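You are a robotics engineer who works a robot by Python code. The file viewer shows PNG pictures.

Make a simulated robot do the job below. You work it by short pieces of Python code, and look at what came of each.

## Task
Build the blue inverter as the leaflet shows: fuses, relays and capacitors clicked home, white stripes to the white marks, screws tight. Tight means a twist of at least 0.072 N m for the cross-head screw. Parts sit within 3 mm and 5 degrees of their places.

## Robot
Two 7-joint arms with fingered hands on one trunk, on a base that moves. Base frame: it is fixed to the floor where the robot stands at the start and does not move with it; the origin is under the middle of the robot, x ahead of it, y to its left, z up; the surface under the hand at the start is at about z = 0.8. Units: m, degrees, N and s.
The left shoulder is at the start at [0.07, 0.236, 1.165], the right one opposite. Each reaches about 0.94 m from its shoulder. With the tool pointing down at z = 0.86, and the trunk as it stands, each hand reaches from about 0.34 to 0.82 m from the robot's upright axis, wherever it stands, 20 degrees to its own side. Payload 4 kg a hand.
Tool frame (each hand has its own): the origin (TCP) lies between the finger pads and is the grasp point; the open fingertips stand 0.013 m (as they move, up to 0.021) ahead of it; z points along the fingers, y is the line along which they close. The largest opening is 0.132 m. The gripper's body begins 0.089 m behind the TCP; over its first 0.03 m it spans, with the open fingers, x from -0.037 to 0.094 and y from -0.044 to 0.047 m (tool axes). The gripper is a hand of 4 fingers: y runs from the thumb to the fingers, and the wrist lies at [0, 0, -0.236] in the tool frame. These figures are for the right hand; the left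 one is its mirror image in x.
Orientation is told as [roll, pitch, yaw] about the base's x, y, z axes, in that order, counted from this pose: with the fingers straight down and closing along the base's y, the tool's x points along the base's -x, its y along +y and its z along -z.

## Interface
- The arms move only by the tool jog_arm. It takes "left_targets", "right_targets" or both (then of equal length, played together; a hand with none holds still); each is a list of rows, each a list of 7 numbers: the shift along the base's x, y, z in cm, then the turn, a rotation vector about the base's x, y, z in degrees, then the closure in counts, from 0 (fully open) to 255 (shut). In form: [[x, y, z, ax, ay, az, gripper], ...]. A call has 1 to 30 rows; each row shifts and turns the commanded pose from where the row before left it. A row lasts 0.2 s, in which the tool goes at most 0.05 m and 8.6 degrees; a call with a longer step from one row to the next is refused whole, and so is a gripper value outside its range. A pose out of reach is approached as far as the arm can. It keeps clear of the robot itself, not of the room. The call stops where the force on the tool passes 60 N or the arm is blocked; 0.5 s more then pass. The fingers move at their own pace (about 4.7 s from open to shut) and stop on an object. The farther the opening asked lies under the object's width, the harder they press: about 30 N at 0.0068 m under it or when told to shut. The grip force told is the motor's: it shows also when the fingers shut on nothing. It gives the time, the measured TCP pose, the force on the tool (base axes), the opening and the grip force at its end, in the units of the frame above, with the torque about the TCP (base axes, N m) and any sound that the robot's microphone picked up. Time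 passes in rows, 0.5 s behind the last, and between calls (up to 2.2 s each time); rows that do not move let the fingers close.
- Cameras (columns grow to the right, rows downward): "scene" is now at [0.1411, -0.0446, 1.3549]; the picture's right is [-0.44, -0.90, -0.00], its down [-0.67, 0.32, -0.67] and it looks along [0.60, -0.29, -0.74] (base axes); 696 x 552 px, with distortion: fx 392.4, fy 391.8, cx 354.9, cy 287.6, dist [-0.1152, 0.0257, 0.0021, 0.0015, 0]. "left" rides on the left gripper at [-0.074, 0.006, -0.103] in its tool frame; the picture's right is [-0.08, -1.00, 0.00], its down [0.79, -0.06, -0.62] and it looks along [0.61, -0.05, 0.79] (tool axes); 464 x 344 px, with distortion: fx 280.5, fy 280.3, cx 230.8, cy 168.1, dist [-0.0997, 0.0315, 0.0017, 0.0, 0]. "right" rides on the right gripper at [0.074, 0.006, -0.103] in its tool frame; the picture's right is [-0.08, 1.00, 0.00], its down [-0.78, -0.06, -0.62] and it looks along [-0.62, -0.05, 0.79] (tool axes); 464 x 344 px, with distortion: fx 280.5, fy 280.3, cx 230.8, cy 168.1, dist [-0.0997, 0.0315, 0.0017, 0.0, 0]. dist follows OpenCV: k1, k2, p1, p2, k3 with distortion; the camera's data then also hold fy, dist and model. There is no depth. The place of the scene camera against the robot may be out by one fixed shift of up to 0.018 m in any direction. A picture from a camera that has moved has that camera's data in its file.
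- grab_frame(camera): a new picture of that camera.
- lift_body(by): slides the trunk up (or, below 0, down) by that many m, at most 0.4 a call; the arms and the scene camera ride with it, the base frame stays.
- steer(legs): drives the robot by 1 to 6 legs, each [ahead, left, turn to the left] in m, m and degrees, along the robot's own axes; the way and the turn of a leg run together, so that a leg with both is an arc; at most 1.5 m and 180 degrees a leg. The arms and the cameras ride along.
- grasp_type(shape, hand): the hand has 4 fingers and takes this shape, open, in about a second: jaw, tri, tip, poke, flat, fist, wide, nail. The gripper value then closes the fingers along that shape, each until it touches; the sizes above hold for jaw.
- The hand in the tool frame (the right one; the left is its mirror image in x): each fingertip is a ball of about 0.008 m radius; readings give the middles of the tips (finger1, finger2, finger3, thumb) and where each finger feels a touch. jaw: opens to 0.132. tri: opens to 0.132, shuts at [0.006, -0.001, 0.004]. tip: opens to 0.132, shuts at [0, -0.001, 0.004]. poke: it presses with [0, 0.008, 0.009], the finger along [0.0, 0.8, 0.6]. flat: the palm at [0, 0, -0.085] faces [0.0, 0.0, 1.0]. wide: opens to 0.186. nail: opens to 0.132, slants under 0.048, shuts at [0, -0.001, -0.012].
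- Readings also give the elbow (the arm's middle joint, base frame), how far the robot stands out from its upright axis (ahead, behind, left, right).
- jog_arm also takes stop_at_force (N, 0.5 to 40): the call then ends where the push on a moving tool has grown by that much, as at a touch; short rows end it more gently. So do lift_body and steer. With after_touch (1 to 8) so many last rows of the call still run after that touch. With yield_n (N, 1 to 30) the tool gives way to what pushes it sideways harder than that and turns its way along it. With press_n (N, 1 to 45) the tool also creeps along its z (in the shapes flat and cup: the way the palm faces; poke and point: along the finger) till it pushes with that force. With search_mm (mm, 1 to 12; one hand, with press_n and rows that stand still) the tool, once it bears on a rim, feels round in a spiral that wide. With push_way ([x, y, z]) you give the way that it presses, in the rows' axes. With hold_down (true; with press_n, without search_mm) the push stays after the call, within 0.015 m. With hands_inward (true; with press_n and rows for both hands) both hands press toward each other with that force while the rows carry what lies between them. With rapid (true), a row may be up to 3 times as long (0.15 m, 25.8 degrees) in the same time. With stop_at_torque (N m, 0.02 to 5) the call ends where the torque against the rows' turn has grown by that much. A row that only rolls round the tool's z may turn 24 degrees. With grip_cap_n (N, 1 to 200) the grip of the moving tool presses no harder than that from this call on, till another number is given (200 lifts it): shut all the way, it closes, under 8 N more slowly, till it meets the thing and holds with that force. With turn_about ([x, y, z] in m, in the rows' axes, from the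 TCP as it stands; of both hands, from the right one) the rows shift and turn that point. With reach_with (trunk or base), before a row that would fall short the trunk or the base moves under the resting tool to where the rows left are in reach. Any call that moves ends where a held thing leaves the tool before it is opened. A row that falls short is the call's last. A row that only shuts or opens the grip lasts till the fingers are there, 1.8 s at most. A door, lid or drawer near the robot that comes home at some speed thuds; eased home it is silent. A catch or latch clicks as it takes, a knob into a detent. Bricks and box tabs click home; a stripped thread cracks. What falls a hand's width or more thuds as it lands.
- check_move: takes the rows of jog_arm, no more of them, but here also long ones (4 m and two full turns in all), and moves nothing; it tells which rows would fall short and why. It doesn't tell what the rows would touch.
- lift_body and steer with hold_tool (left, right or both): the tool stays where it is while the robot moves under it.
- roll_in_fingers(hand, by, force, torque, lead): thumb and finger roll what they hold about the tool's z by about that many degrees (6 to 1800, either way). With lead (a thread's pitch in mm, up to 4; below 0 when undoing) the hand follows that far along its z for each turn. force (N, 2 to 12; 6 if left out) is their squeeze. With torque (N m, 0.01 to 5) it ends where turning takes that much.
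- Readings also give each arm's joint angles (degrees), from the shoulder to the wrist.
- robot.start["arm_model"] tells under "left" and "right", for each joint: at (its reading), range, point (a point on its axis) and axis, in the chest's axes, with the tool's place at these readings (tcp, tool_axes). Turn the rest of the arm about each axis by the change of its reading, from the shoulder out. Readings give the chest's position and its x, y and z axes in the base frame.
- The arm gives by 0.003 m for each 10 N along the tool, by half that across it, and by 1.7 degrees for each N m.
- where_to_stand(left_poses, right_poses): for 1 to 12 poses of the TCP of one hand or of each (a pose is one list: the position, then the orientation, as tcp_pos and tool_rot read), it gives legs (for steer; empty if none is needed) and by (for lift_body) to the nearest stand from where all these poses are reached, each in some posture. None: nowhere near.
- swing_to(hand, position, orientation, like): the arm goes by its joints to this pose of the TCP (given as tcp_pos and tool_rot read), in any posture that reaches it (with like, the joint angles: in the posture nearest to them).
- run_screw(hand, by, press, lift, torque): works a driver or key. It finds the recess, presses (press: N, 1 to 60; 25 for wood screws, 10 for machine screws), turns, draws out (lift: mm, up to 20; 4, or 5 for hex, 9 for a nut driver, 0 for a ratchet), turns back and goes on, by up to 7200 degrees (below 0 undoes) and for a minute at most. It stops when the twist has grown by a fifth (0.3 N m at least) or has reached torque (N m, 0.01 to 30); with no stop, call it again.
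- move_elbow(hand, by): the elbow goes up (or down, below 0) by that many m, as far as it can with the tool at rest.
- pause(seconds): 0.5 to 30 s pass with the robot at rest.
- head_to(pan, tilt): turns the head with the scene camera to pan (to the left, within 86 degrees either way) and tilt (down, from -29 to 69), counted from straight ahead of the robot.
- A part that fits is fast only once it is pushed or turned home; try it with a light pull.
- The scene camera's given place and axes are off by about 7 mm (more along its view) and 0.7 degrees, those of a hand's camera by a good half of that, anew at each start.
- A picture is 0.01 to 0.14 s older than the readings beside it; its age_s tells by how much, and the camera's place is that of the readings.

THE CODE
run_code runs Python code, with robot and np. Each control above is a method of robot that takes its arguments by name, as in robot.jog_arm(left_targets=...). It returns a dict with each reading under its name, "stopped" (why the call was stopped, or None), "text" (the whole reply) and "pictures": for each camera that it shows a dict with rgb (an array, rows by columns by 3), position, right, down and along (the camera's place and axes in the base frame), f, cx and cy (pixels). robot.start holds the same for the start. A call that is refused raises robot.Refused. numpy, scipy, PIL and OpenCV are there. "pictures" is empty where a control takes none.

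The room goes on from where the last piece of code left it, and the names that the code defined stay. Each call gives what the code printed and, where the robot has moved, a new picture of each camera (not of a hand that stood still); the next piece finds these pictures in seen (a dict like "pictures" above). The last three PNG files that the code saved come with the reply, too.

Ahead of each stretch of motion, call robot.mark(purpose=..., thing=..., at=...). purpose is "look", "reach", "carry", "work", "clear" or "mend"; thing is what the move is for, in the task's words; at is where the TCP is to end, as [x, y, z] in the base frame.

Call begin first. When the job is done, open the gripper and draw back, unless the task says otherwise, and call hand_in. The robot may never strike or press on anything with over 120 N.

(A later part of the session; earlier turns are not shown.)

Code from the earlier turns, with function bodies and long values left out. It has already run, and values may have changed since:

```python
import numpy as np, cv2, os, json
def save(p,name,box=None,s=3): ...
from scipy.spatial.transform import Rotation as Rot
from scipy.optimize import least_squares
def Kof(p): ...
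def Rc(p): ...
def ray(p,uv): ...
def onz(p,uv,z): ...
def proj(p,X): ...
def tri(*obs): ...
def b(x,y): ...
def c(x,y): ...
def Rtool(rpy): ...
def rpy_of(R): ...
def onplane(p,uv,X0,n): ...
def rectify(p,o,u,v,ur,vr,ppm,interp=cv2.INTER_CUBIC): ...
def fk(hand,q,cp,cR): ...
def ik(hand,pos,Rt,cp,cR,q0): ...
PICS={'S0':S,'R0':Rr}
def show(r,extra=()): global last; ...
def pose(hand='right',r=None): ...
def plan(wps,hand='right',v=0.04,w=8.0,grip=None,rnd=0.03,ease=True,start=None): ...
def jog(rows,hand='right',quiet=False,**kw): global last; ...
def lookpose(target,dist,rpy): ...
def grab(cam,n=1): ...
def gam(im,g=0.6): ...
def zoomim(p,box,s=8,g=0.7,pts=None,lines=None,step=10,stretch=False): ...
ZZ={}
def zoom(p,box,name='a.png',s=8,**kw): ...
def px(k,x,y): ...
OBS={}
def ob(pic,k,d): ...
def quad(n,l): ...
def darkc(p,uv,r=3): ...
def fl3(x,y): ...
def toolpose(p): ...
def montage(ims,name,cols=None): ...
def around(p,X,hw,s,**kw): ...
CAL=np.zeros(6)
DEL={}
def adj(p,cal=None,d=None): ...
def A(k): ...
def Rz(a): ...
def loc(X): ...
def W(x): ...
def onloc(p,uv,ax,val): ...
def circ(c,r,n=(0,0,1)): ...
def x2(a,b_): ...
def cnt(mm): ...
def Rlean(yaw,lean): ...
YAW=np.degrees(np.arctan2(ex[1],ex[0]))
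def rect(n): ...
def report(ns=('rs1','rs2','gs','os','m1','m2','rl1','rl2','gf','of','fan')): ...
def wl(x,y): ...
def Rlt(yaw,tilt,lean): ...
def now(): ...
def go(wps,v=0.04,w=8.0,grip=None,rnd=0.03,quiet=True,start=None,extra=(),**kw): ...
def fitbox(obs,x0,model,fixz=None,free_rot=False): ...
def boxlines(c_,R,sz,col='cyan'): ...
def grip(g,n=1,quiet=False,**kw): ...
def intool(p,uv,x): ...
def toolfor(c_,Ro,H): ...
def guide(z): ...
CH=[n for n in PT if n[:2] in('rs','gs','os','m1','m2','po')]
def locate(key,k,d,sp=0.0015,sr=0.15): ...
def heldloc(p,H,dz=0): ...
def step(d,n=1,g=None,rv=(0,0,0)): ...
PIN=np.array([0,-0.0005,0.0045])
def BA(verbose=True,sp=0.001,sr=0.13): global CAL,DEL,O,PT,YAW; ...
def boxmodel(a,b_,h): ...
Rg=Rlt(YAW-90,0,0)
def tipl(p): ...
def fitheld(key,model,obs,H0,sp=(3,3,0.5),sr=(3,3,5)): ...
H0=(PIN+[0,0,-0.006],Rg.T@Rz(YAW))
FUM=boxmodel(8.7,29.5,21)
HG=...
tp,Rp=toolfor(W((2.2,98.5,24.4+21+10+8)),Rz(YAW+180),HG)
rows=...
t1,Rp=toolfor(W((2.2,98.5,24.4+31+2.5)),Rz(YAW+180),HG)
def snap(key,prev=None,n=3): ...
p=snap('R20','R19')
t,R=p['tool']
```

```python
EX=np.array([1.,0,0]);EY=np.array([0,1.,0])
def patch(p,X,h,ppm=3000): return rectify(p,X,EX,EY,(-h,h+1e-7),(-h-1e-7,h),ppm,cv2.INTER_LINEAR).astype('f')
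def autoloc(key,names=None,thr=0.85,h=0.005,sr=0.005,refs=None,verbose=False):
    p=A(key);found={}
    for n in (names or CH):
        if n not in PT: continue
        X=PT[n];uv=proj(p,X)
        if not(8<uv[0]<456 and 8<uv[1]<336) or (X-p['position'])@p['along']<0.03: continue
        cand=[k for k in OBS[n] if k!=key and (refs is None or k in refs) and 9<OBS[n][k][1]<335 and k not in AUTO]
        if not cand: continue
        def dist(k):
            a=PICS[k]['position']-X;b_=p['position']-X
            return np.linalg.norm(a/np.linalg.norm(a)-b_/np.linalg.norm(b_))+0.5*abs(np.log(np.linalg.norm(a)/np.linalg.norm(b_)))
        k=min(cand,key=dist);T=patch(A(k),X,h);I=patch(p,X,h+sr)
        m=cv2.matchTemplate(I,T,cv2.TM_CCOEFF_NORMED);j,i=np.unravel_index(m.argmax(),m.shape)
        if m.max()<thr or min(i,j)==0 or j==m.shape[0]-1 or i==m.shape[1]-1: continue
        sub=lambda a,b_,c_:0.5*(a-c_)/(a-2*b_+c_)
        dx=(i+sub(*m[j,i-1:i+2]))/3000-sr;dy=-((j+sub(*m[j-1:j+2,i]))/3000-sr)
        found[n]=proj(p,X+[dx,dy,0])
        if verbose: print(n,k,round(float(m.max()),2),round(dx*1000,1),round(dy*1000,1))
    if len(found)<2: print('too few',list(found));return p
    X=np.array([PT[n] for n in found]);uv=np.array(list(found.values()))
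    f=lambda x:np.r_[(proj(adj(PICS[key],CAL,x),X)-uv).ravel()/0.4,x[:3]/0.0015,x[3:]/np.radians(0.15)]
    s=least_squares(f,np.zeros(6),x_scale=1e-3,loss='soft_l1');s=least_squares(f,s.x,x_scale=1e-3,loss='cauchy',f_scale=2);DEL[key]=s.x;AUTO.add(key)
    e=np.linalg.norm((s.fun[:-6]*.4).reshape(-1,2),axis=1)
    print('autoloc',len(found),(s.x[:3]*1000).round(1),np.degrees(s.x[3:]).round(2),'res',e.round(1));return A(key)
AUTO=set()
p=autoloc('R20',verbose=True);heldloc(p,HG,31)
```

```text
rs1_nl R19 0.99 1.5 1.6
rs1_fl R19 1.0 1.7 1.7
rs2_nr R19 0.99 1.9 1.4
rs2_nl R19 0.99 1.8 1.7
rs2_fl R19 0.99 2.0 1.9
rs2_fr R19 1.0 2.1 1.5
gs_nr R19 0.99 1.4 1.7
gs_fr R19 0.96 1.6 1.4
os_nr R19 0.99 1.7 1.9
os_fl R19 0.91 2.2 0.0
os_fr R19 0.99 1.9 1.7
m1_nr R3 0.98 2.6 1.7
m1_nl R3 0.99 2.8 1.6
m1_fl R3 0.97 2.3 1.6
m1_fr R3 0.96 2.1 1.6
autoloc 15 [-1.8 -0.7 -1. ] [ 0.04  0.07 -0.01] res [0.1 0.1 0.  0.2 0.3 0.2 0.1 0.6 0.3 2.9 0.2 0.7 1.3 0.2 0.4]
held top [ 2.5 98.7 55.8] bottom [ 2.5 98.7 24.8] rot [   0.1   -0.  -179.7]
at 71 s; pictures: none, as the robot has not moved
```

```python
robot.mark(purpose='work',thing='click the green fuse home',at=list(W((2.2,98.5,42))))
def L3(*d): return Rz(YAW)@np.array(d,float)
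r=jog(step(L3(-0.5,0,0))+step((0,0,-12),6)+step((0,0,0),2),stop_at_force=12)
snap('R21');p=autoloc('R21');heldloc(p,HG,21);t,R=p['tool']
zoom(p,(160,70,300,210),'a.png',s=6,lines=boxlines(t+R@HG[0],R@HG[1],(8.7,29.5,21)),pts=[PT[n] for n in CH],g=.6)
```

```text
time: 73.4
right_tcp_pos: [0.5298, -0.1951, 0.8471]
right_tool_rot: [1.3, -0.6, 98.7]
right_force: [-2.6, -2.0, 0.3]
right_ft_torque: [-0.04, 0.02, 0.0]
right_opening: 0.0063
right_grip_force: 21.8
right_shape: tip
right_fingertips: [[0.0233, 0.0786, 0.004], [-0.0001, 0.008, 0.005], [-0.0233, 0.0874, 0.0009], [-0.0003, -0.0121, 0.0019]]
right_touch: [-, [-0.0002, 0.0042, 0.004], -, [-0.0001, -0.0046, 0.0022]]
right_joint angles: [17.3, 118.0, -39.6, 135.8, -57.5, 6.5, -26.8]
right_elbow: [0.4103, -0.4047, 1.3106]
right joints allow a turn about the tool's z of: [200.0, -140.0]
stopped in row 8 (right hand): the force on the tool changed by as much as was asked; the commanded pose now lies on the row's line, as far along as the tool got
autoloc 15 [-0.5  1.  -0.8] [ 0.04  0.14 -0.05] res [0.3 0.1 0.8 0.  0.2 0.1 0.1 0.3 2.  0.3 0.1 0.9 1.3 0.3 0.3]
held top [ 2.5 99.  49.7] bottom [ 2.5 98.9 28.7] rot [   0.2    0.  -179.7]
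at 73 s; pictures: scene, right, a.png
```

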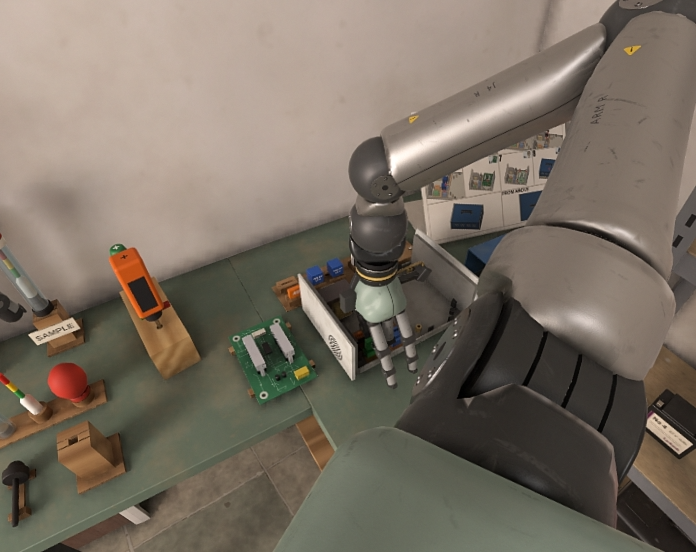

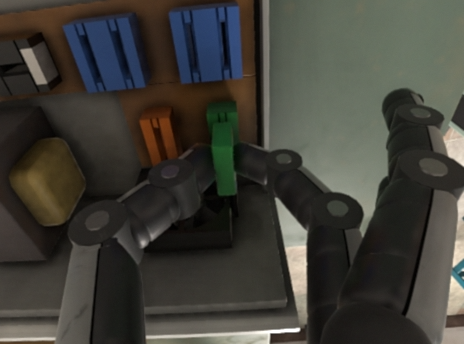

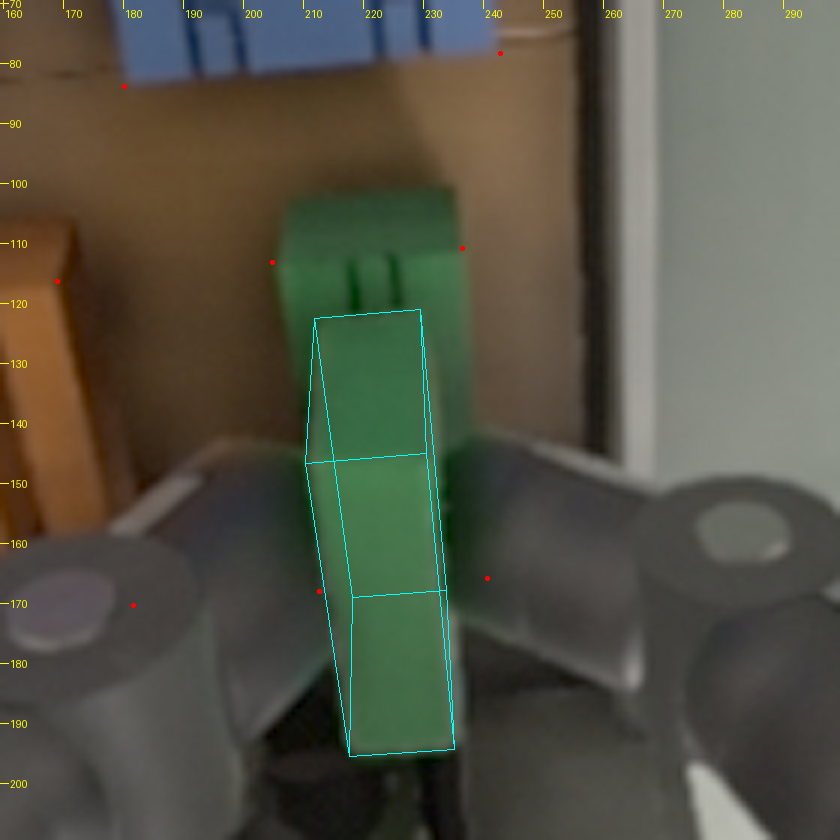

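```python
r=jog(step((-0.5,-0.4,0))+step((0,0,0),7),press_n=22,push_way=[0,0,-1])
snap('R22');p=autoloc('R22');heldloc(p,HG,21);t,R=p['tool']
zoom(p,(160,70,300,210),'a.png',s=6,lines=boxlines(t+R@HG[0],R@HG[1],(8.7,29.5,21)),pts=[PT[n] for n in CH],g=.6)
```

```text
time: 75.1
right_tcp_pos: [0.5297, -0.1949, 0.8423]
right_tool_rot: [1.0, -0.6, 98.7]
right_force: [-3.4, -1.2, 20.9]
right_mean force: [-2.61, -1.0, 17.92]
right_ft_torque: [-0.02, 0.08, 0.0]
right_opening: 0.0077
right_grip_force: 22.0
right_shape: tip
right_fingertips: [[0.0233, 0.0786, 0.004], [0.0005, 0.0088, 0.0042], [-0.0233, 0.0874, 0.0009], [-0.0002, -0.0106, 0.0021]]
right_touch: [-, [-0.0003, 0.0031, 0.0038], -, [0.0003, -0.0051, 0.0026]]
right_joint angles: [16.9, 117.3, -40.3, 135.3, -56.9, 5.5, -27.4]
right_elbow: [0.4128, -0.4033, 1.3074]
right joints allow a turn about the tool's z of: [200.0, -140.0]
heard: snap
autoloc 14 [ 0.8  0.9 -0. ] [-0.02  0.04 -0.03] res [0.2 0.2 0.4 0.2 0.2 0.1 0.4 1.1 0.2 0.2 0.7 1.3 0.4 0.6]
held top [ 3.  98.9 44.8] bottom [ 3.1 98.9 23.8] rot [   0.     0.2 -179.7]
at 75 s; pictures: scene, right, a.png
```

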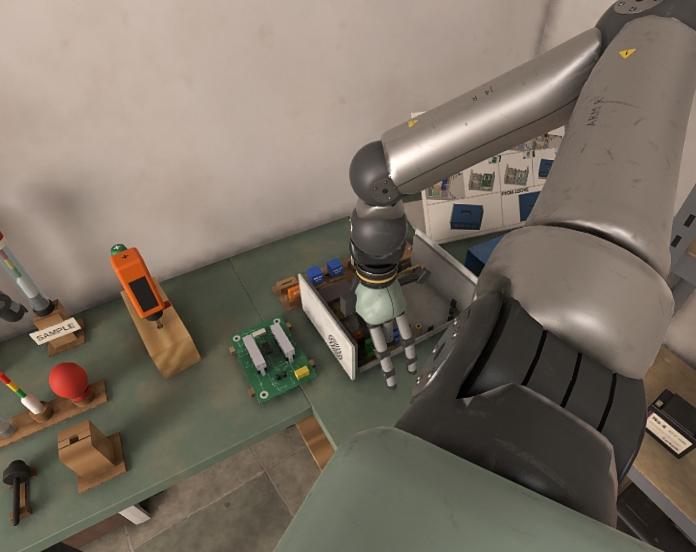

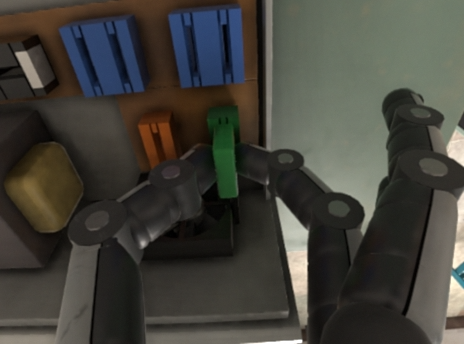

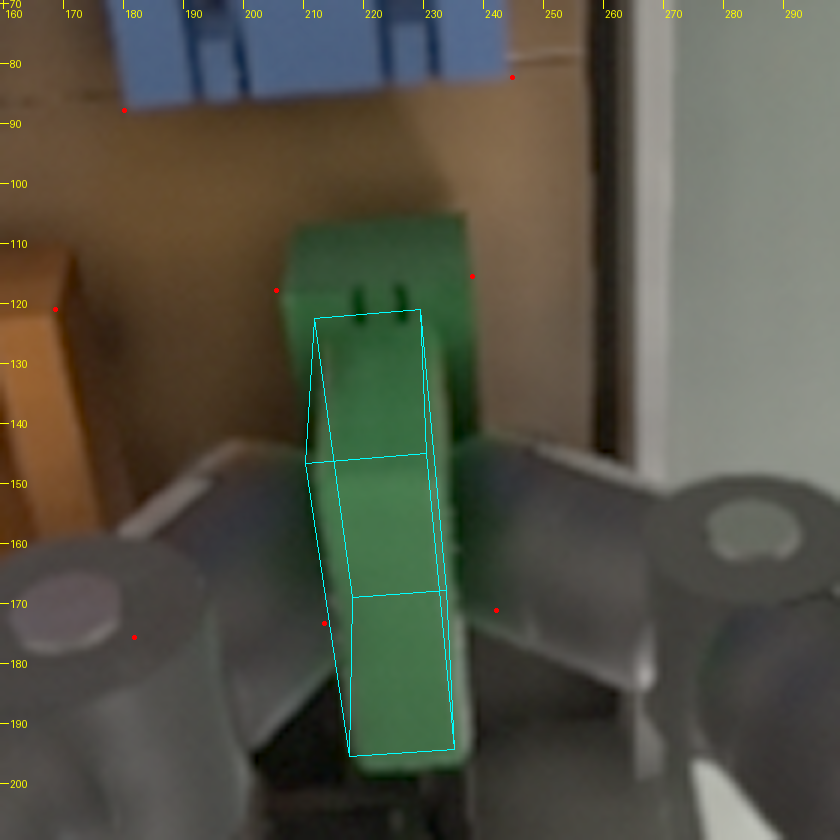

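```python
robot.mark(purpose='work',thing='light pull on the green fuse',at=list(W((2.2,98.5,44))))
r=jog(step((-0.5,0,0))+step((0,0,0),4),press_n=3,push_way=[0,0,1])
```

```text
time: 76.4
right_tcp_pos: [0.5299, -0.1943, 0.8441]
right_tool_rot: [1.3, -0.6, 98.7]
right_force: [-1.2, 0.2, -2.9]
right_mean force: [-1.52, 0.45, -5.14]
right_ft_torque: [0.01, 0.05, 0.0]
right_opening: 0.0056
right_grip_force: 22.2
right_shape: tip
right_fingertips: [[0.0233, 0.0786, 0.004], [0.0, 0.0084, 0.0051], [-0.0233, 0.0874, 0.0009], [-0.0001, -0.0118, 0.0026]]
right_touch: [-, [0.0002, 0.0045, 0.0052], -, [-0.0005, -0.0046, 0.002]]
right_joint angles: [17.4, 117.9, -40.1, 135.9, -57.2, 6.2, -26.9]
right_elbow: [0.4106, -0.4073, 1.309]
right joints allow a turn about the tool's z of: [200.0, -140.0]
at 76 s; pictures: scene
```

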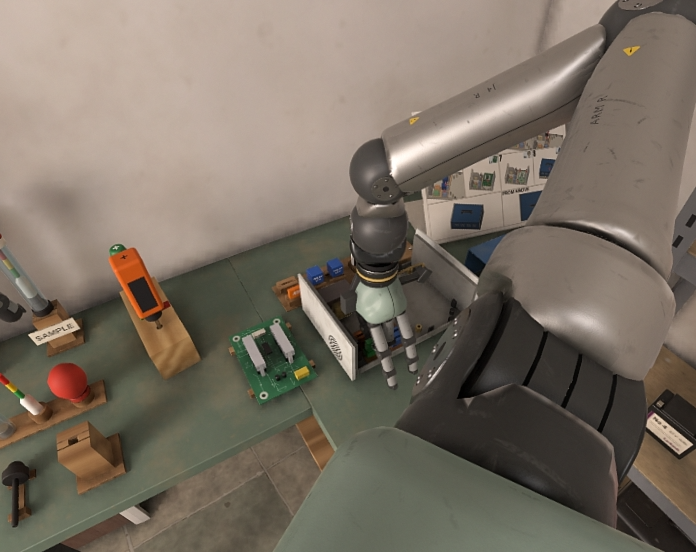

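```python
print('f2',intool(PICS['R18'],(337,208),0.0095),intool(PICS['R18'],(283,158.5),0.0095),'th',intool(PICS['R18'],(96,220),0.011),intool(PICS['R18'],(169.5,170.5),0.011))
def sph(n=60):
    i=np.arange(n)+.5;ph=np.arccos(1-2*i/n);th=np.pi*(1+5**.5)*i;return np.c_[np.cos(th)*np.sin(ph),np.sin(th)*np.sin(ph),np.cos(ph)]
SP=sph()
def fingerpts(x,J,r,nail=True):
    J=[np.array([x,a,b_]) for a,b_ in J];P=[]
    for a,b_ in zip(J[:-1],J[1:]):
        for s in np.linspace(0,1,int(np.linalg.norm(b_-a)/5)+2): P.append(a+(b_-a)*s+SP*r)
    an=np.linspace(0,2*np.pi,16,endpoint=False)
    for j in J[1:3]:
        for sx in(-1,1): P.append(j+np.c_[np.full(16,sx*(r+1)),np.cos(an)*(r+.7),np.sin(an)*(r+.7)])
    d=J[3]-J[2];d/=np.linalg.norm(d);n=np.array([0,d[2],-d[1]])*np.sign(J[1][1])
    P.append(np.array([J[3]+d*8.5+n*6.5+[k,0,0] for k in(-4,0,4)]))
    return np.vstack(P)
def handpts(o,spare=101,jaw=False):
    I=lambda ys:np.interp(o,[6.3,23.3,45,68,132],ys)
    f2=[(33,-90),(I([39.5,46.8,52,56,58]),I([-39,-40.3,-41.5,-44,-46.4])),(I([25,34.2,44.5,53,68.5]),I([-9,-9.3,-10.6,-12,-16])),(I([8.5,19,31.3,42.3,74]),5)]
    th=[(-33,-90),(I([-43.5,-48.9,-53.4,-57.6,-57]),I([-39,-41.5,-44,-46,-46])),(I([-22,-29.6,-37.7,-46.4,-68.5]),I([-12.5,-13.3,-14.5,-15,-15.7])),(I([-12,-20.8,-31.8,-44,-76]),3.5)]
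    s=(spare-78)/23;sp_=f2 if jaw else [(33,-90),(58+5*s,-46.5-2.5*s),(70+14*s,-17-6.5*s),(spare,4-15*s)]
    g=np.array(np.meshgrid(np.linspace(-40,37,9),np.linspace(-46,47,9),[-87,-110,-138])).reshape(3,-1).T
    return dict(f2=fingerpts(0,f2,8.5),th=fingerpts(0,th,9.8),f1=fingerpts(23,sp_,8.5),f3=fingerpts(-23,sp_,8.5),palm=g,cam=np.array([86,8,-110])+SP*22)
SC=dict(lpanel=((-27.5,152,0),(165,159.5,98.5)),lpanel_in=((-21.5,145.5,0),(159.5,152,88.5)),rpanel=((-27.5,-115.5,0),(165,-108,98.5)),rpanel_in=((-21.5,-108,0),(159.5,-101.5,88.5)),trafo=((102.5,75,0),(140.5,140,64.5)),coil=((87,86,18),(156,129,55)),fan=((2.5,128,0),(54,145,60)),guide=((-1.5,124,0),(58.5,145,36)),rimn=((-22,-102,0),(-18,146,21)),rimf=((155,-102,0),(160,146,21)),floor=((-22,-102,0),(160,146,12)),table=((-200,-700,-50),(412,700,-3)),wall=((412,-700,-50),(500,700,900)),rack=((178,-135,-5),(262,185,3)),rs=((-9.5,33.5,0),(65,65,25)),cs=((81,36,0),(150,62,25)),fs=((-6,81,0),(45,116,25)),gfuse=((-2.2,83.5,0),(6.6,113.5,45.5)),rl1=((206.5,89,0),(233,115,36.5)),rl2=((206.5,42,0),(233,68,36.5)),cap1=((220,1.2),10,53),cap2=((220,-41),10,53),hold=((186,137,0),(254,177,14)),scblock=((185,-135,0),(256,-68,11)))
def sdf(X,o):
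    if len(o)==3: q=np.c_[np.linalg.norm(X[:,:2]-o[0],axis=1)-o[1],X[:,2]-o[2]]
    else: q=np.maximum(np.array(o[0])-X,X-np.array(o[1]))
    return np.linalg.norm(np.maximum(q,0),axis=1)+np.minimum(q.max(1),0)
def clear(t,R,H,skip=(),n=4):
    Rl=Rz(-YAW)@R;tl=loc(t);out=[]
    for hn,Pn in H.items():
        X=tl+Pn@Rl.T
        for on,o in SC.items():
            if on not in skip and (hn,on) not in skip: out.append((round(float(sdf(X,o).min()),1),hn,on))
    return sorted(out)[:n]
H20=handpts(20);H6=handpts(6.5,78);H14=handpts(14,101)
for lean in (20,28,35):
    for dy in (0,-5):
        for tilt in (0,-4):
            R=Rlt(YAW-90+dy,tilt,lean);t=W((197.5,159,28.5))-R@PIN
            print(lean,dy,tilt,clear(t,R,H20,n=3),clear(t,R,H6,n=2))
for lean in (20,28,35):
    R=Rlt(YAW+90,0,lean);t=W((36.3,97,40))-R@PIN;print(lean,clear(t,R,H14),clear(t,R,H6))
```

```text
f2 [  9.5  39.7 -38.1] [ 9.5 25.5 -8. ] th [ 11.  -44.4 -38.9] [ 11.  -22.1 -13.1]
20 0 0 [(-3.2, 'th', 'lpanel'), (1.7, 'th', 'lpanel_in'), (2.8, 'f2', 'hold')] [(-0.1, 'th', 'lpanel'), (2.8, 'f2', 'hold')]
20 0 -4 [(-3.1, 'th', 'lpanel'), (1.7, 'f2', 'hold'), (2.4, 'th', 'lpanel_in')] [(0.6, 'th', 'lpanel'), (2.4, 'f2', 'hold')]
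20 -5 0 [(-3.0, 'th', 'lpanel'), (2.8, 'f2', 'hold'), (4.2, 'th', 'lpanel_in')] [(0.2, 'th', 'lpanel'), (2.8, 'f2', 'hold')]
20 -5 -4 [(-2.8, 'th', 'lpanel'), (1.7, 'f2', 'hold'), (4.8, 'th', 'lpanel_in')] [(1.6, 'th', 'lpanel'), (2.4, 'f2', 'hold')]
28 0 0 [(-3.6, 'th', 'lpanel'), (2.9, 'f2', 'hold'), (3.7, 'th', 'lpanel_in')] [(0.4, 'th', 'lpanel'), (2.9, 'f2', 'hold')]
28 0 -4 [(-3.5, 'th', 'lpanel'), (1.8, 'f2', 'hold'), (4.3, 'th', 'lpanel_in')] [(1.9, 'th', 'lpanel'), (2.5, 'f2', 'hold')]
28 -5 0 [(-2.2, 'th', 'lpanel'), (2.9, 'f2', 'hold'), (6.0, 'th', 'lpanel_in')] [(0.9, 'th', 'lpanel'), (2.9, 'f2', 'hold')]
28 -5 -4 [(-1.8, 'th', 'lpanel'), (1.8, 'f2', 'hold'), (6.4, 'th', 'lpanel_in')] [(2.0, 'th', 'lpanel'), (2.5, 'f2', 'hold')]
35 0 0 [(-2.5, 'th', 'lpanel'), (3.2, 'f2', 'hold'), (5.0, 'th', 'lpanel_in')] [(0.6, 'th', 'lpanel'), (3.2, 'f2', 'hold')]
35 0 -4 [(-1.5, 'th', 'lpanel'), (2.1, 'f2', 'hold'), (5.7, 'th', 'lpanel_in')] [(1.9, 'th', 'lpanel'), (2.8, 'f2', 'hold')]
35 -5 0 [(-0.4, 'th', 'lpanel'), (3.2, 'f2', 'hold'), (7.2, 'th', 'hold')] [(1.5, 'th', 'lpanel'), (3.2, 'f2', 'hold')]
35 -5 -4 [(-0.5, 'th', 'lpanel'), (2.1, 'f2', 'hold'), (8.0, 'th', 'lpanel_in')] [(2.6, 'th', 'lpanel'), (2.8, 'f2', 'hold')]
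20 [(-2.8, 'f2', 'gfuse'), (3.3, 'f2', 'fs'), (7.8, 'th', 'fs'), (11.6, 'th', 'coil')] [(-2.2, 'f2', 'gfuse'), (3.3, 'f2', 'fs'), (6.0, 'th', 'fs'), (13.2, 'th', 'coil')]
28 [(-2.7, 'f2', 'gfuse'), (3.4, 'f2', 'fs'), (7.6, 'th', 'fs'), (10.7, 'th', 'coil')] [(-1.8, 'f2', 'gfuse'), (3.4, 'f2', 'fs'), (6.0, 'th', 'fs'), (12.3, 'th', 'coil')]
35 [(-2.8, 'f2', 'gfuse'), (3.7, 'f2', 'fs'), (7.6, 'th', 'fs'), (10.3, 'th', 'coil')] [(-1.7, 'f2', 'gfuse'), (3.7, 'f2', 'fs'), (6.2, 'th', 'fs'), (12.0, 'th', 'coil')]
at 76 s; pictures: none, as the robot has not moved
```

```python
H17=handpts(17);H12=handpts(12.5)
for lean in (0,8,16):
    R=Rlt(YAW+90,1.4,lean);t=W((36.3,95,39.5))-R@PIN;print('place',lean,clear(t,R,H12,n=1),clear(t,R,H6,n=1))
    for dy in (-5,-10,-15):
        s=''
        for off in (3,5,7):
            R=Rlt(YAW-90+dy,0,lean);t=W((198.5,157.4+off,28))-R@PIN;t2=W((197.5,157.4+off,28))-R@PIN
            s+=f"  off{off}: {clear(t,R,{'th':H17['th']},skip=('hold',),n=1)[0][0]} {clear(t2,R,{'th':H6['th']},skip=('hold',),n=1)[0][0]}"
        print(lean,dy,s)
p=A('R15')
for k,uv in [('R15',(108.5,121)),('R15',(31,235.3))]: print(onloc(p,uv,0,164.7),onloc(p,uv,1,159))
q=adj(PICS['R18']);print(loc(tri((p,(108.5,121)),(A('R16'),(92,143)),(q,(115.5,112)))[0]),loc(tri((p,(31,235.3)),(q,(47,211)))[0]))
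zoom(p,(0,100,160,260),'a.png',s=6,lines=[W(np.array([[165,159.5,-3],[165,159.5,98.5],[100,159.5,98.5]])),W(np.array([[165,152,-3],[165,152,98.5]]))])
```

```text
place 0 [(-0.3, 'f2', 'gfuse')] [(0.7, 'f2', 'gfuse')]
0 -5   off3: -3.7 -3.7  off5: -3.7 -3.7  off7: -2.7 -2.8
0 -10   off3: -3.5 -3.5  off5: -1.6 -1.9  off7: 0.1 -0.2
0 -15   off3: -0.8 -1.2  off5: 1.2 0.6  off7: 2.7 2.6
place 8 [(-1.4, 'f2', 'gfuse')] [(0.4, 'f2', 'gfuse')]
8 -5   off3: -3.4 -1.7  off5: -2.7 -0.2  off7: -0.9 -0.2
8 -10   off3: -1.5 -0.5  off5: -0.4 0.1  off7: 1.6 1.6
8 -15   off3: 0.6 0.4  off5: 2.3 2.4  off7: 3.9 3.9
place 16 [(-1.0, 'f2', 'gfuse')] [(-0.4, 'f2', 'gfuse')]
16 -5   off3: -2.6 0.0  off5: -0.7 0.0  off7: 0.3 1.1
16 -10   off3: -0.7 0.5  off5: 1.3 1.7  off7: 3.0 3.5
16 -15   off3: 2.2 2.5  off5: 3.5 3.8  off7: 5.2 5.5
[164.7    160.0457   5.6638] [163.5659 159.       3.5938]
[164.7    159.2966  98.2906] [164.3813 159.      98.0458]
[148.8361 145.3072 -21.2087] [146.737  142.6852  84.5432]
at 76 s; pictures: a.png
```

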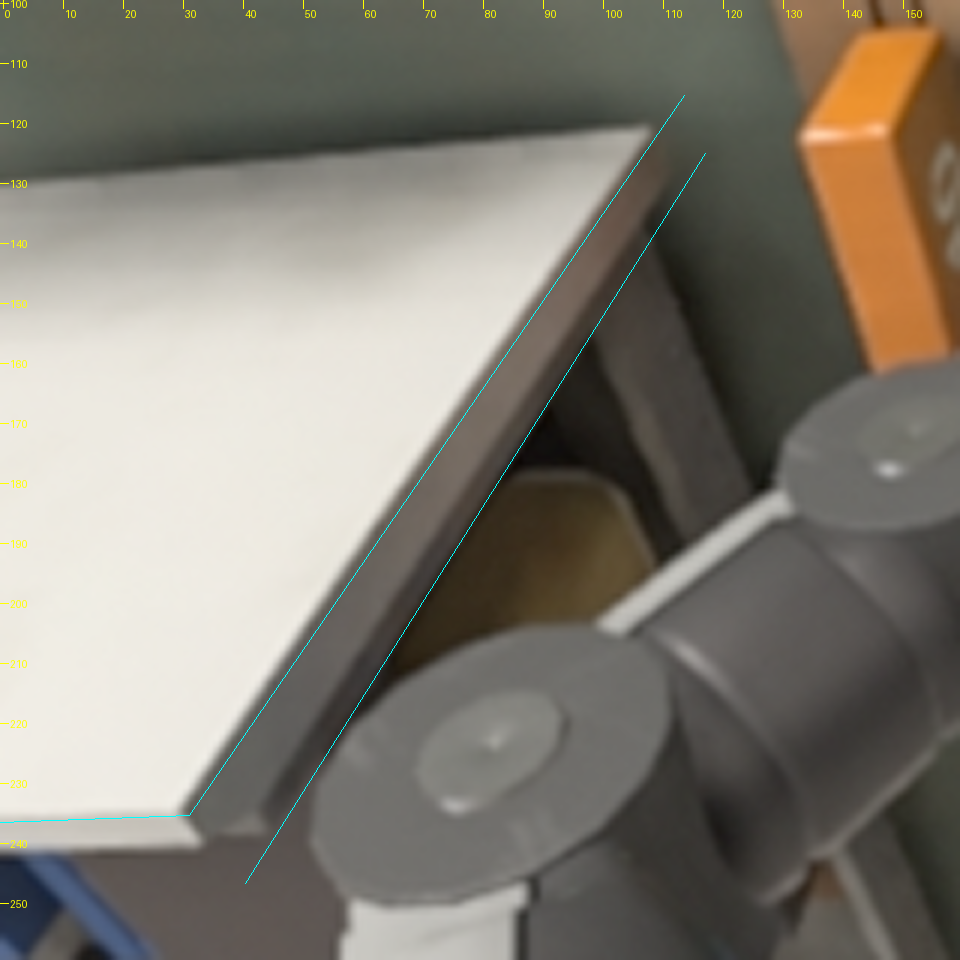

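```python
robot.mark(purpose='clear',thing='green fuse',at=list(W((10,98,110))))
r=jog(step((0,0,-0.7),1,g=cnt(17)),quiet=True)
if r['right_opening']<0.014: r=grip(cnt(17),quiet=True)
Rg=Rlt(YAW-99,0,16);tg=W((199,172,52))-Rg@PIN
t,R=now()
rows=plan([(t+[0,0,0.03],R),(W((25,98,125)),Rlt(YAW+80,0,0)),(W((195,165,135)),Rlt(YAW-60,0,10)),(W((205,180,115)),Rg),(tg,Rg)],v=0.025,w=8.3,rnd=0.015,start=(t,R))
tx=robot.check_move(right_targets=rows)['text'];print(len(rows),tx)
def pathclear(rows,H,start,skip=()):
    t,R=start;out=[]
    for i,rw in enumerate(rows):
        t=t+np.array(rw[:3])/100;R=Rot.from_rotvec(np.radians(rw[3:6])).as_matrix()@R;out.append(clear(t,R,H,skip,1)[0]+(i,))
    return sorted(out)[:4]
print(pathclear(rows,H17,(t,R),skip=('gfuse',)))
```

```text
t 77.9 [0.5296, -0.1951, 0.8453] [1.3, -0.6, 98.7] F [0.0, 0.3, -0.5] open 0.0166 None
30 every row is in reach
right fingertips at the last pose, as now bent (base frame): [[0.813, -0.069, 0.857], [0.731, -0.094, 0.851], [0.814, -0.113, 0.871], [0.697, -0.093, 0.852]]
[(9.5, 'th', 'lpanel', 29), (10.4, 'th', 'lpanel', 28), (12.4, 'th', 'lpanel', 27), (16.0, 'f2', 'lpanel', 13)]
at 78 s; pictures: scene, right
```

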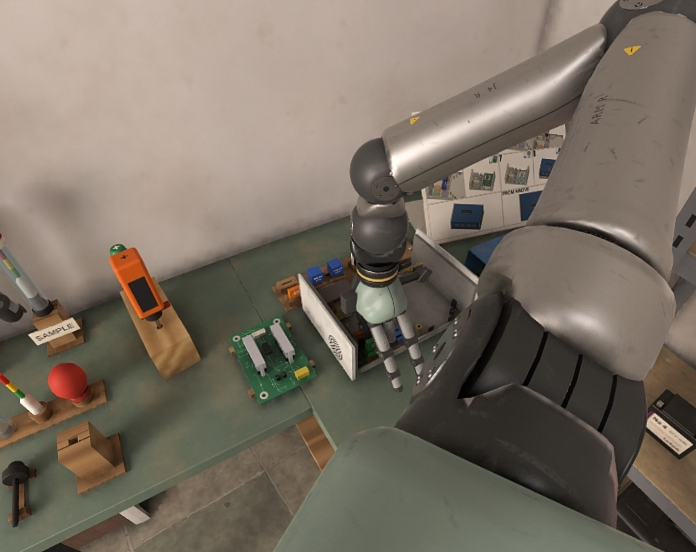

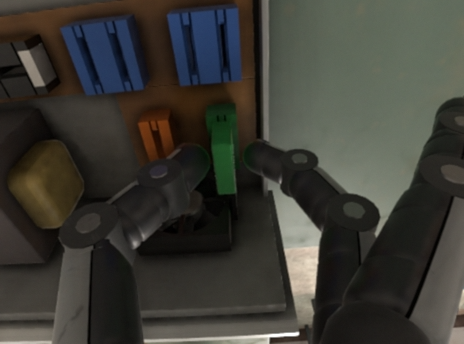

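```python
robot.mark(purpose='reach',thing='orange fuse',at=list(W((198,164,32))))
r=jog(rows)
snap('R23',n=4);RK=[n for n in PT if n[:2] in('of','rl')]
p=autoloc('R23',RK,verbose=True,thr=0.8)
zoom(p,(100,70,320,290),'a.png',s=5.5,pts=[PT[n] for n in RK],lines=tipl(p),g=.7)
```

```text
time: 84.4
right_tcp_pos: [0.7155, -0.0932, 0.8535]
right_tool_rot: [-0.4, -16.0, -90.9]
right_force: [-0.5, -0.4, 0.3]
right_ft_torque: [0.0, 0.01, -0.04]
right_opening: 0.0166
right_grip_force: 0.1
right_shape: tip
right_fingertips: [[0.0229, 0.1021, -0.0125], [-0.0003, 0.0163, 0.0047], [-0.023, 0.1018, -0.0116], [0.0, -0.0181, 0.0036]]
right_joint angles: [-52.0, 134.0, 24.5, 92.8, -69.5, 19.9, 162.7]
right_elbow: [0.5468, -0.1983, 1.2971]
right joints allow a turn about the tool's z of: [10.0, -340.0]
rl2_nr R15 0.9 -0.0 -4.5
rl1_nr R15 0.81 -0.2 -4.6
rl1_fr R15 0.86 -0.1 -4.6
of_nr R6 0.84 -0.3 -4.8
of_nl R15 0.95 -0.7 -3.7
of_fl R15 0.92 -0.7 -3.9
of_fr R6 0.83 0.1 -4.4
autoloc 7 [ 0.3  2.6 -1.2] [-0.05 -0.02 -0.06] res [0.3 0.  0.2 0.7 0.3 0.3 0.8]
at 84 s; pictures: scene, right, a.png
```

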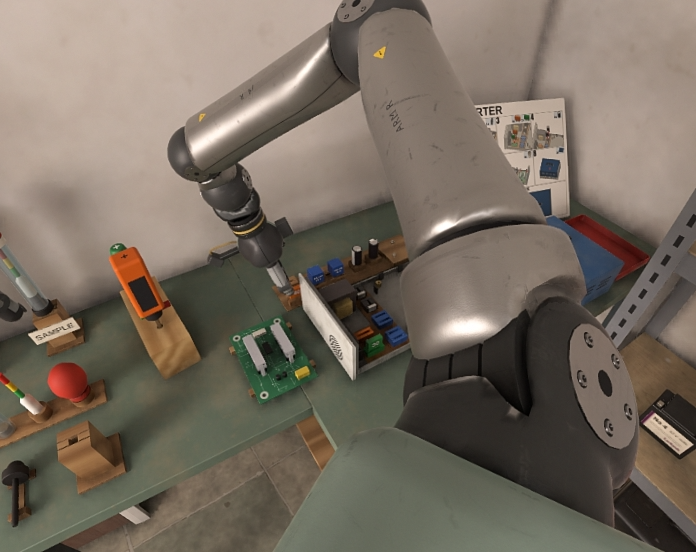

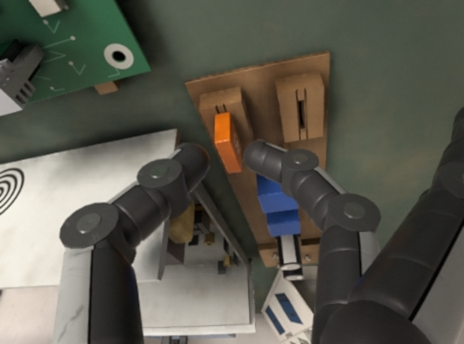

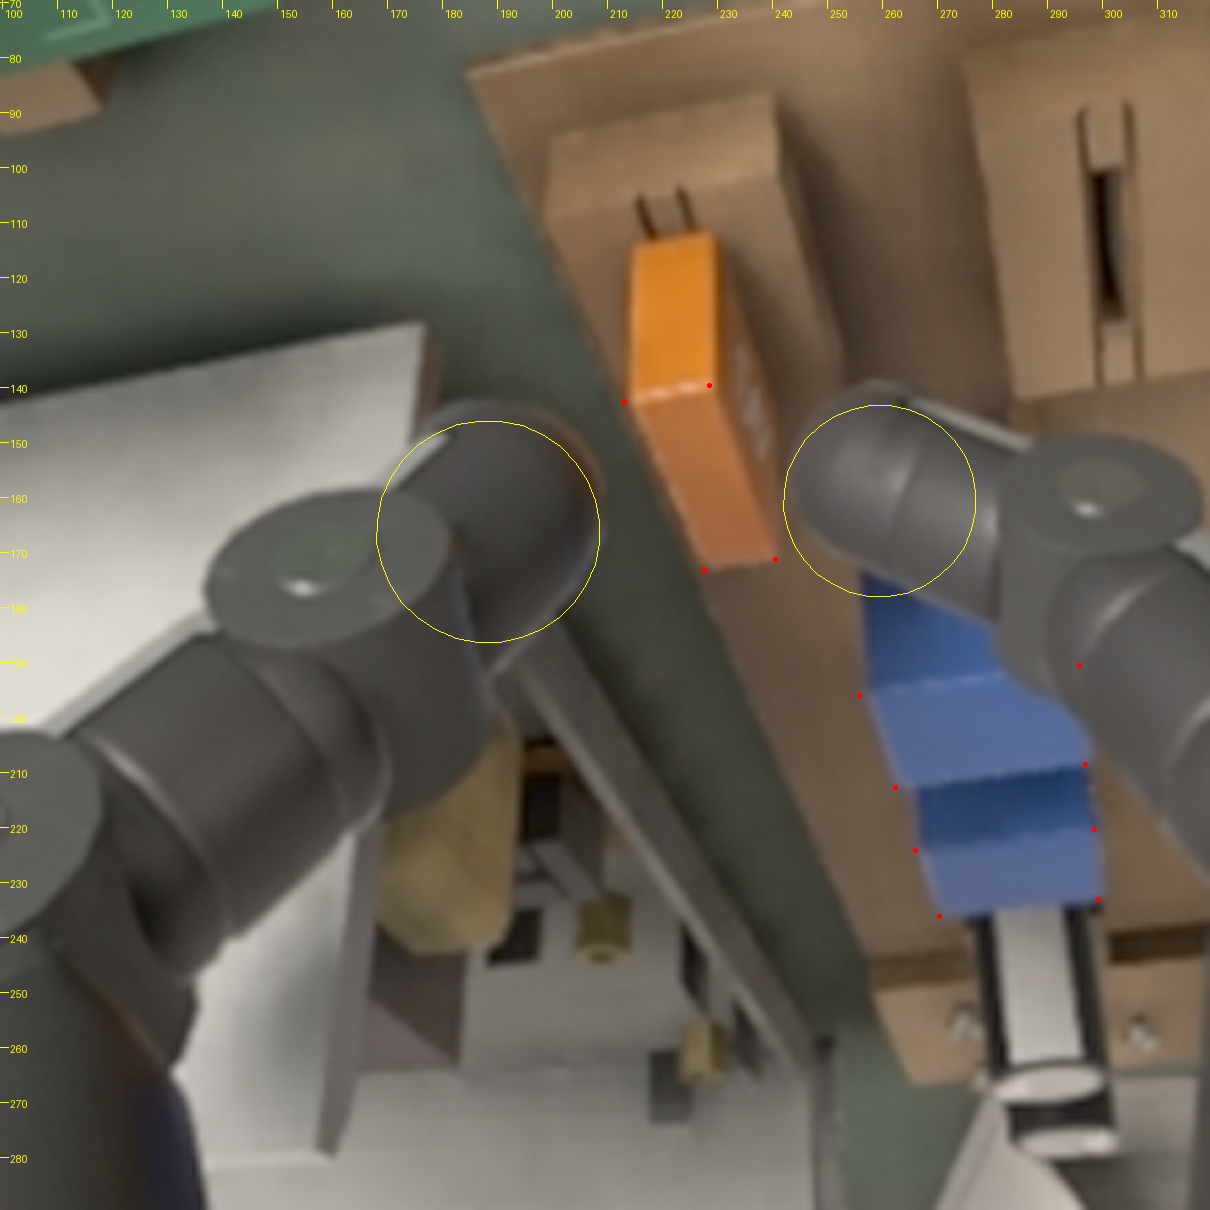

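```python
PIN=np.array([0.0013,-0.0007,0.005])
oc=rect('of')[0];tg=oc+L3(0.0005,0.0055,-0.0062)-Rg@PIN
r=go([(tg+L3(0,0.002,0.012),Rg),(tg,Rg)],v=0.006,rnd=0.004,start=p['tool'],stop_at_force=3,quiet=False)
snap('R24','R23');p=autoloc('R24',RK,thr=0.8,sr=0.007)
zoom(p,(100,70,320,290),'a.png',s=5,pts=[PT[n] for n in RK],g=.7);t,R=p['tool'];print(loc(t+R@PIN))
if not r['stopped'] and 'right_touch' not in r:
    r=grip(255,grip_cap_n=20)
    snap('R25');zoom(PICS['R25'],(170,90,280,210),'b.png',s=6,g=.6)
```

```text
time: 86.2
right_tcp_pos: [0.7152, -0.105, 0.8332]
right_tool_rot: [-0.1, -16.1, -90.9]
right_force: [0.3, -0.1, -0.4]
right_ft_torque: [0.0, -0.01, -0.04]
right_opening: 0.0166
right_grip_force: 0.0
right_shape: tip
right_fingertips: [[0.0229, 0.1021, -0.0125], [-0.0003, 0.0163, 0.0047], [-0.023, 0.1018, -0.0116], [0.0, -0.0181, 0.0036]]
right_joint angles: [-53.8, 132.7, 23.7, 93.0, -67.5, 17.5, 162.8]
right_elbow: [0.5491, -0.2022, 1.2858]
right joints allow a turn about the tool's z of: [10.0, -340.0]
autoloc 10 [ 0.1  1.6 -0.9] [ 0.01 -0.03 -0.08] res [0.3 2.5 3.2 3.3 0.4 1.6 1.  0.6 0.5 0.5]
[198.5976 162.0111  27.0789]
time: 87.7
right_tcp_pos: [0.7152, -0.105, 0.8331]
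right_tool_rot: [-0.1, -16.2, -90.8]
right_force: [-0.2, -0.5, 0.2]
right_mean force: [-0.38, 0.2, 0.19]
right_ft_torque: [0.01, -0.02, 0.03]
right_opening: 0.0056
right_grip_force: 20.0
right_shape: tip
right_fingertips: [[0.0232, 0.0897, -0.0039], [-0.0004, 0.0103, 0.0052], [-0.0228, 0.09, -0.0021], [-0.0002, -0.0106, 0.0026]]
right_touch: [-, [0.0002, 0.0051, 0.0046], -, [0.001, -0.0035, 0.0028]]
right_joint angles: [-53.8, 132.7, 23.7, 93.0, -67.5, 17.5, 162.8]
right_elbow: [0.5491, -0.2022, 1.2858]
right joints allow a turn about the tool's z of: [10.0, -340.0]
at 88 s; pictures: scene, right, a.png, b.png
```

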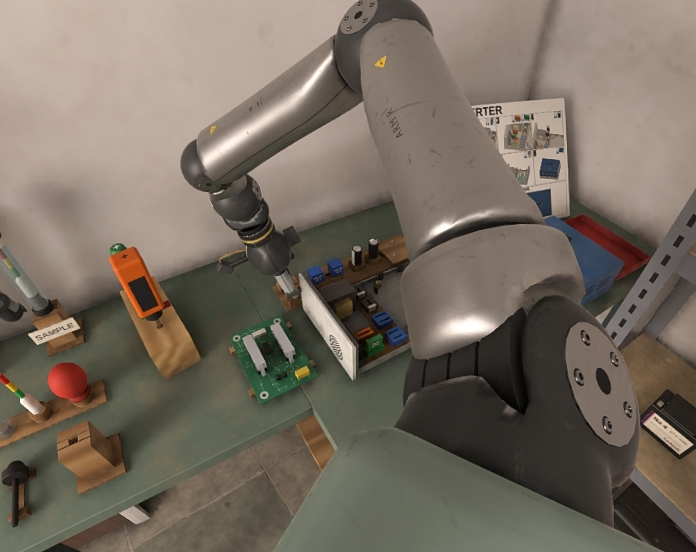

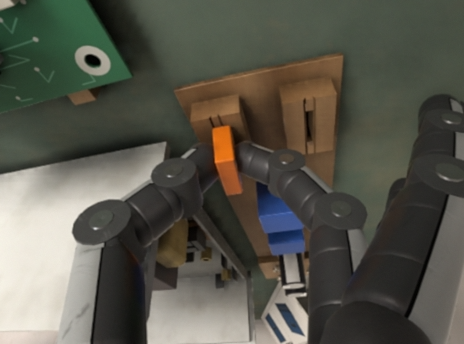

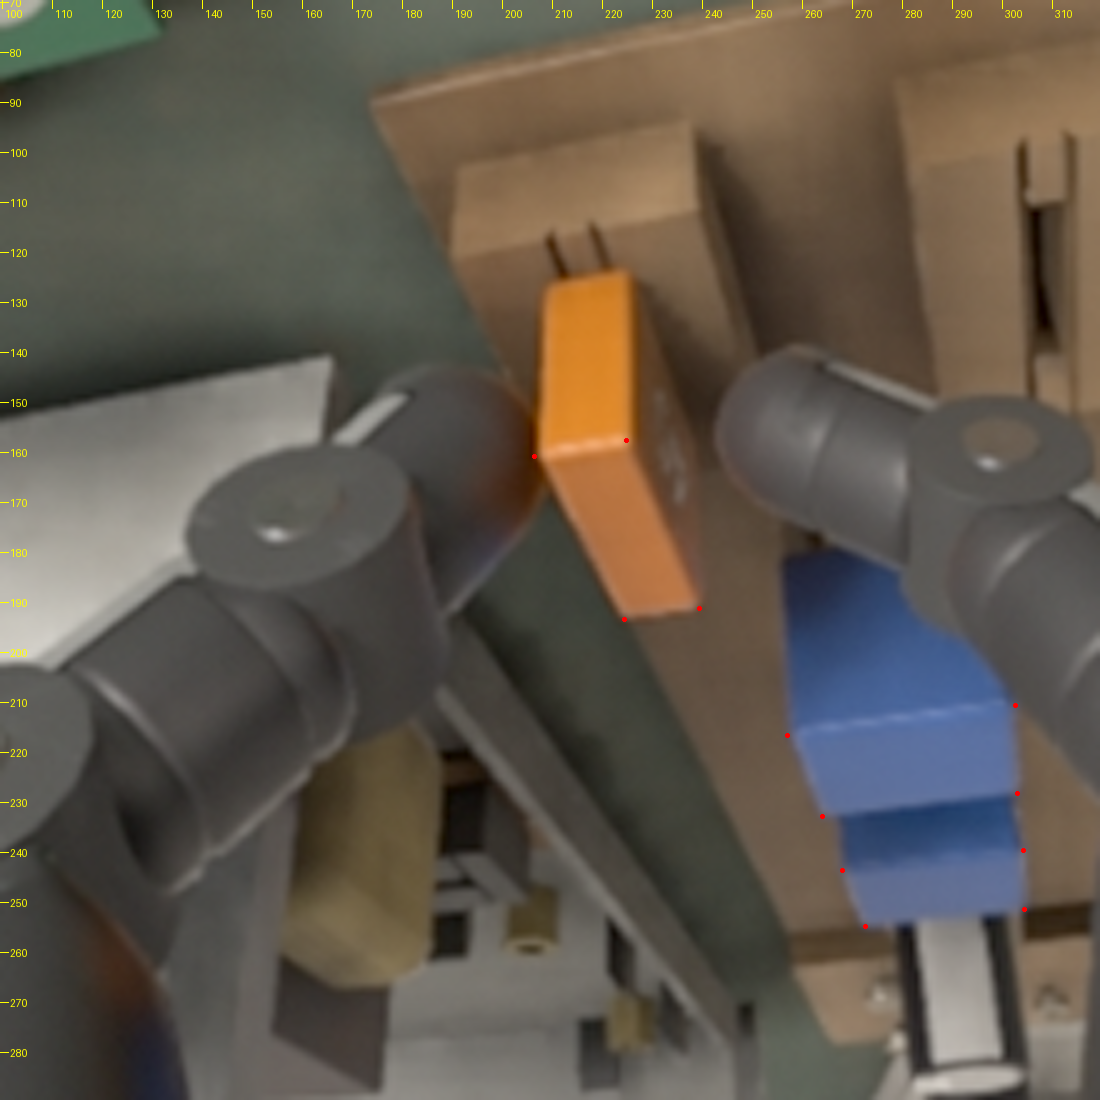

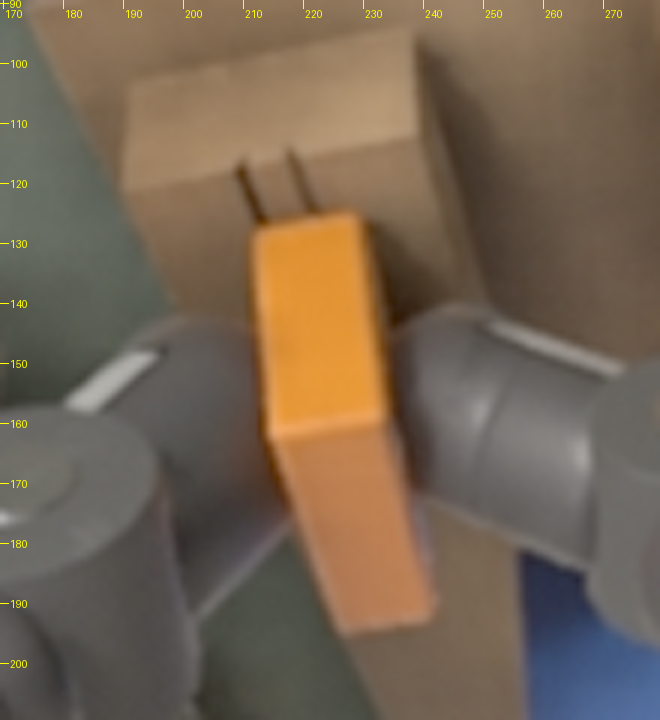

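```python
robot.mark(purpose='carry',thing='orange fuse',at=list(W((36.3,93,43))))
p=A('R24');t,R=p['tool'];H0=(R.T@(oc-t),R.T@Rz(YAW))
r=jog(step((0,0,4))+step((0,0,8))+step(L3(2,3,12))+step(L3(4,4,14)),quiet=True)
snap('R26',n=4);zoom(PICS['R26'],(185,100,265,210),'a.png',s=9,g=.6)
```

```text
t 89.0 [0.7205, -0.0961, 0.872] [0.0, -16.0, -90.9] F [-0.7, 0.0, 0.1] open 0.0057 None
at 89 s; pictures: scene, right, a.png
```

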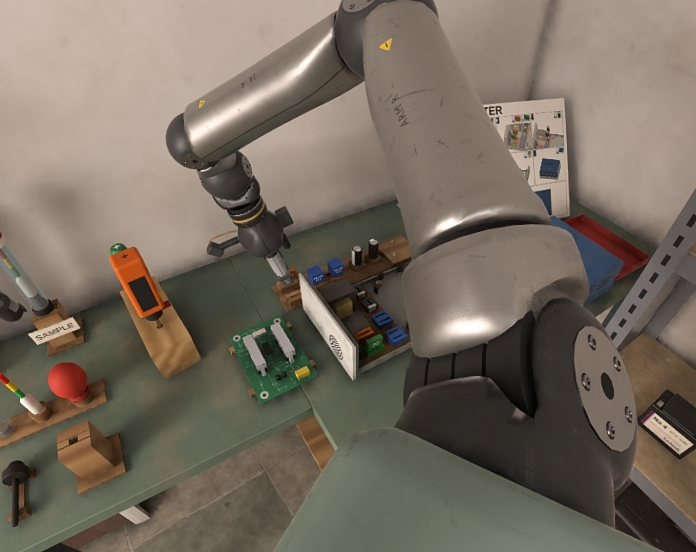

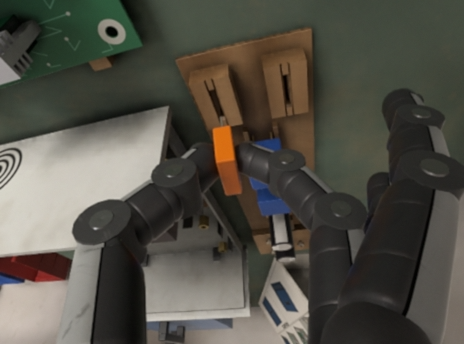

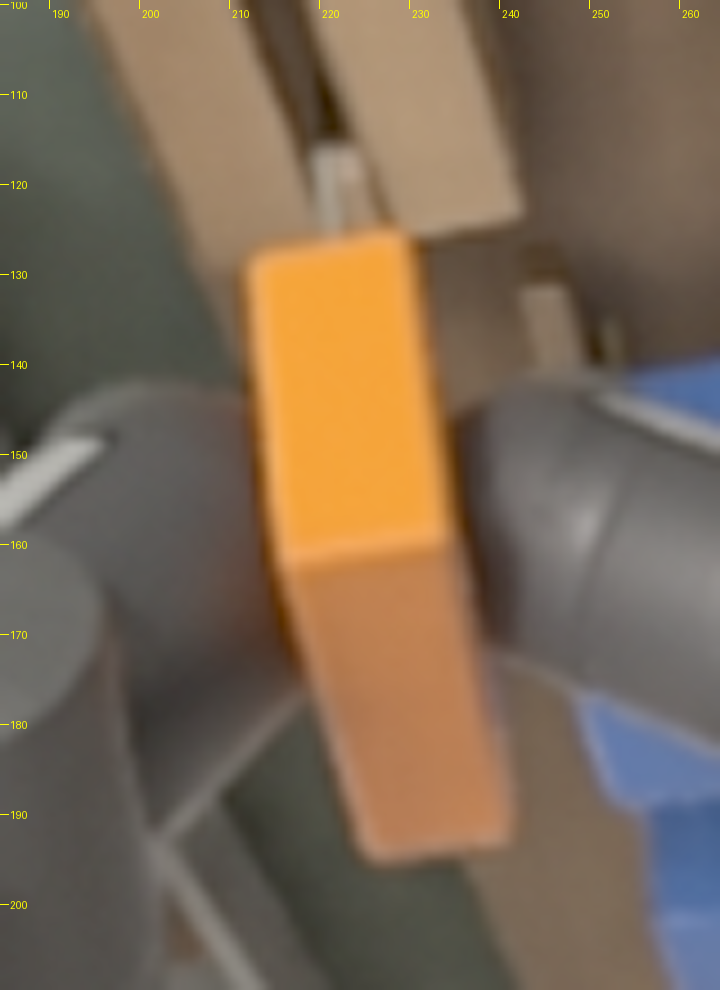

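```python
HO=fitheld('R26',FUM,{k:px('a',x,y) for k,(x,y) in dict(nl=(276,565),fl=(453,537),fr=(513,848),nr=(363,867),bnl=(245,253),bfl=(411,227),bl=(326,146)).items()},H0,sp=(2,3,1),sr=(5,0.7,8))
tf_,Rp=toolfor(W((36.3,98.6,45.4)),Rz(YAW+180),HO);print(loc(tf_),rpy_of(Rp),clear(tf_,Rp,H6),clear(tf_+[0,0,0.004],Rp,H6,n=1),clear(tf_,Rp,H14))
tp=tf_+[0,0,0.018];t,R=now()
rows=plan([(W((205,170,135)),R),(W((120,115,145)),Rlt(YAW+10,0,8)),(W((40,90,115)),Rp),(tp,Rp)],v=0.028,w=8.4,rnd=0.02,start=(t,R))
print(len(rows),robot.check_move(right_targets=rows)['text'],pathclear(rows,{**H6,'part':np.array([[0,0,30],[-20,0,25],[10,0,32]])},(t,R)))
```

```text
held fit [ 0.7  2.5 -2.6  6.2  0.4  5. ] res [-0.2  0.2  0.1  0.1 -0.1 -0.6 -0.1 -0.2  0.3 -0.5 -0.1 -0.6  0.   1.5]
[37.3059 95.1103 41.3301] [  4.6552 -16.8812  94.2348] [(-1.3, 'f2', 'gfuse'), (0.9, 'f2', 'fs'), (3.4, 'th', 'fs'), (7.4, 'th', 'coil')] [(1.6, 'f2', 'gfuse')] [(-2.4, 'f2', 'gfuse'), (1.3, 'f2', 'fs'), (4.6, 'th', 'fs'), (5.7, 'th', 'coil')]
29 every row is in reach
right fingertips at the last pose, as now bent (base frame): [[0.487, -0.222, 0.856], [0.554, -0.192, 0.855], [0.482, -0.178, 0.869], [0.574, -0.191, 0.855]] [(0.9, 'part', 'fs', 28), (7.1, 'part', 'fan', 27), (8.7, 'part', 'lpanel', 7), (9.4, 'th', 'lpanel', 0)]
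at 89 s; pictures: scene
```

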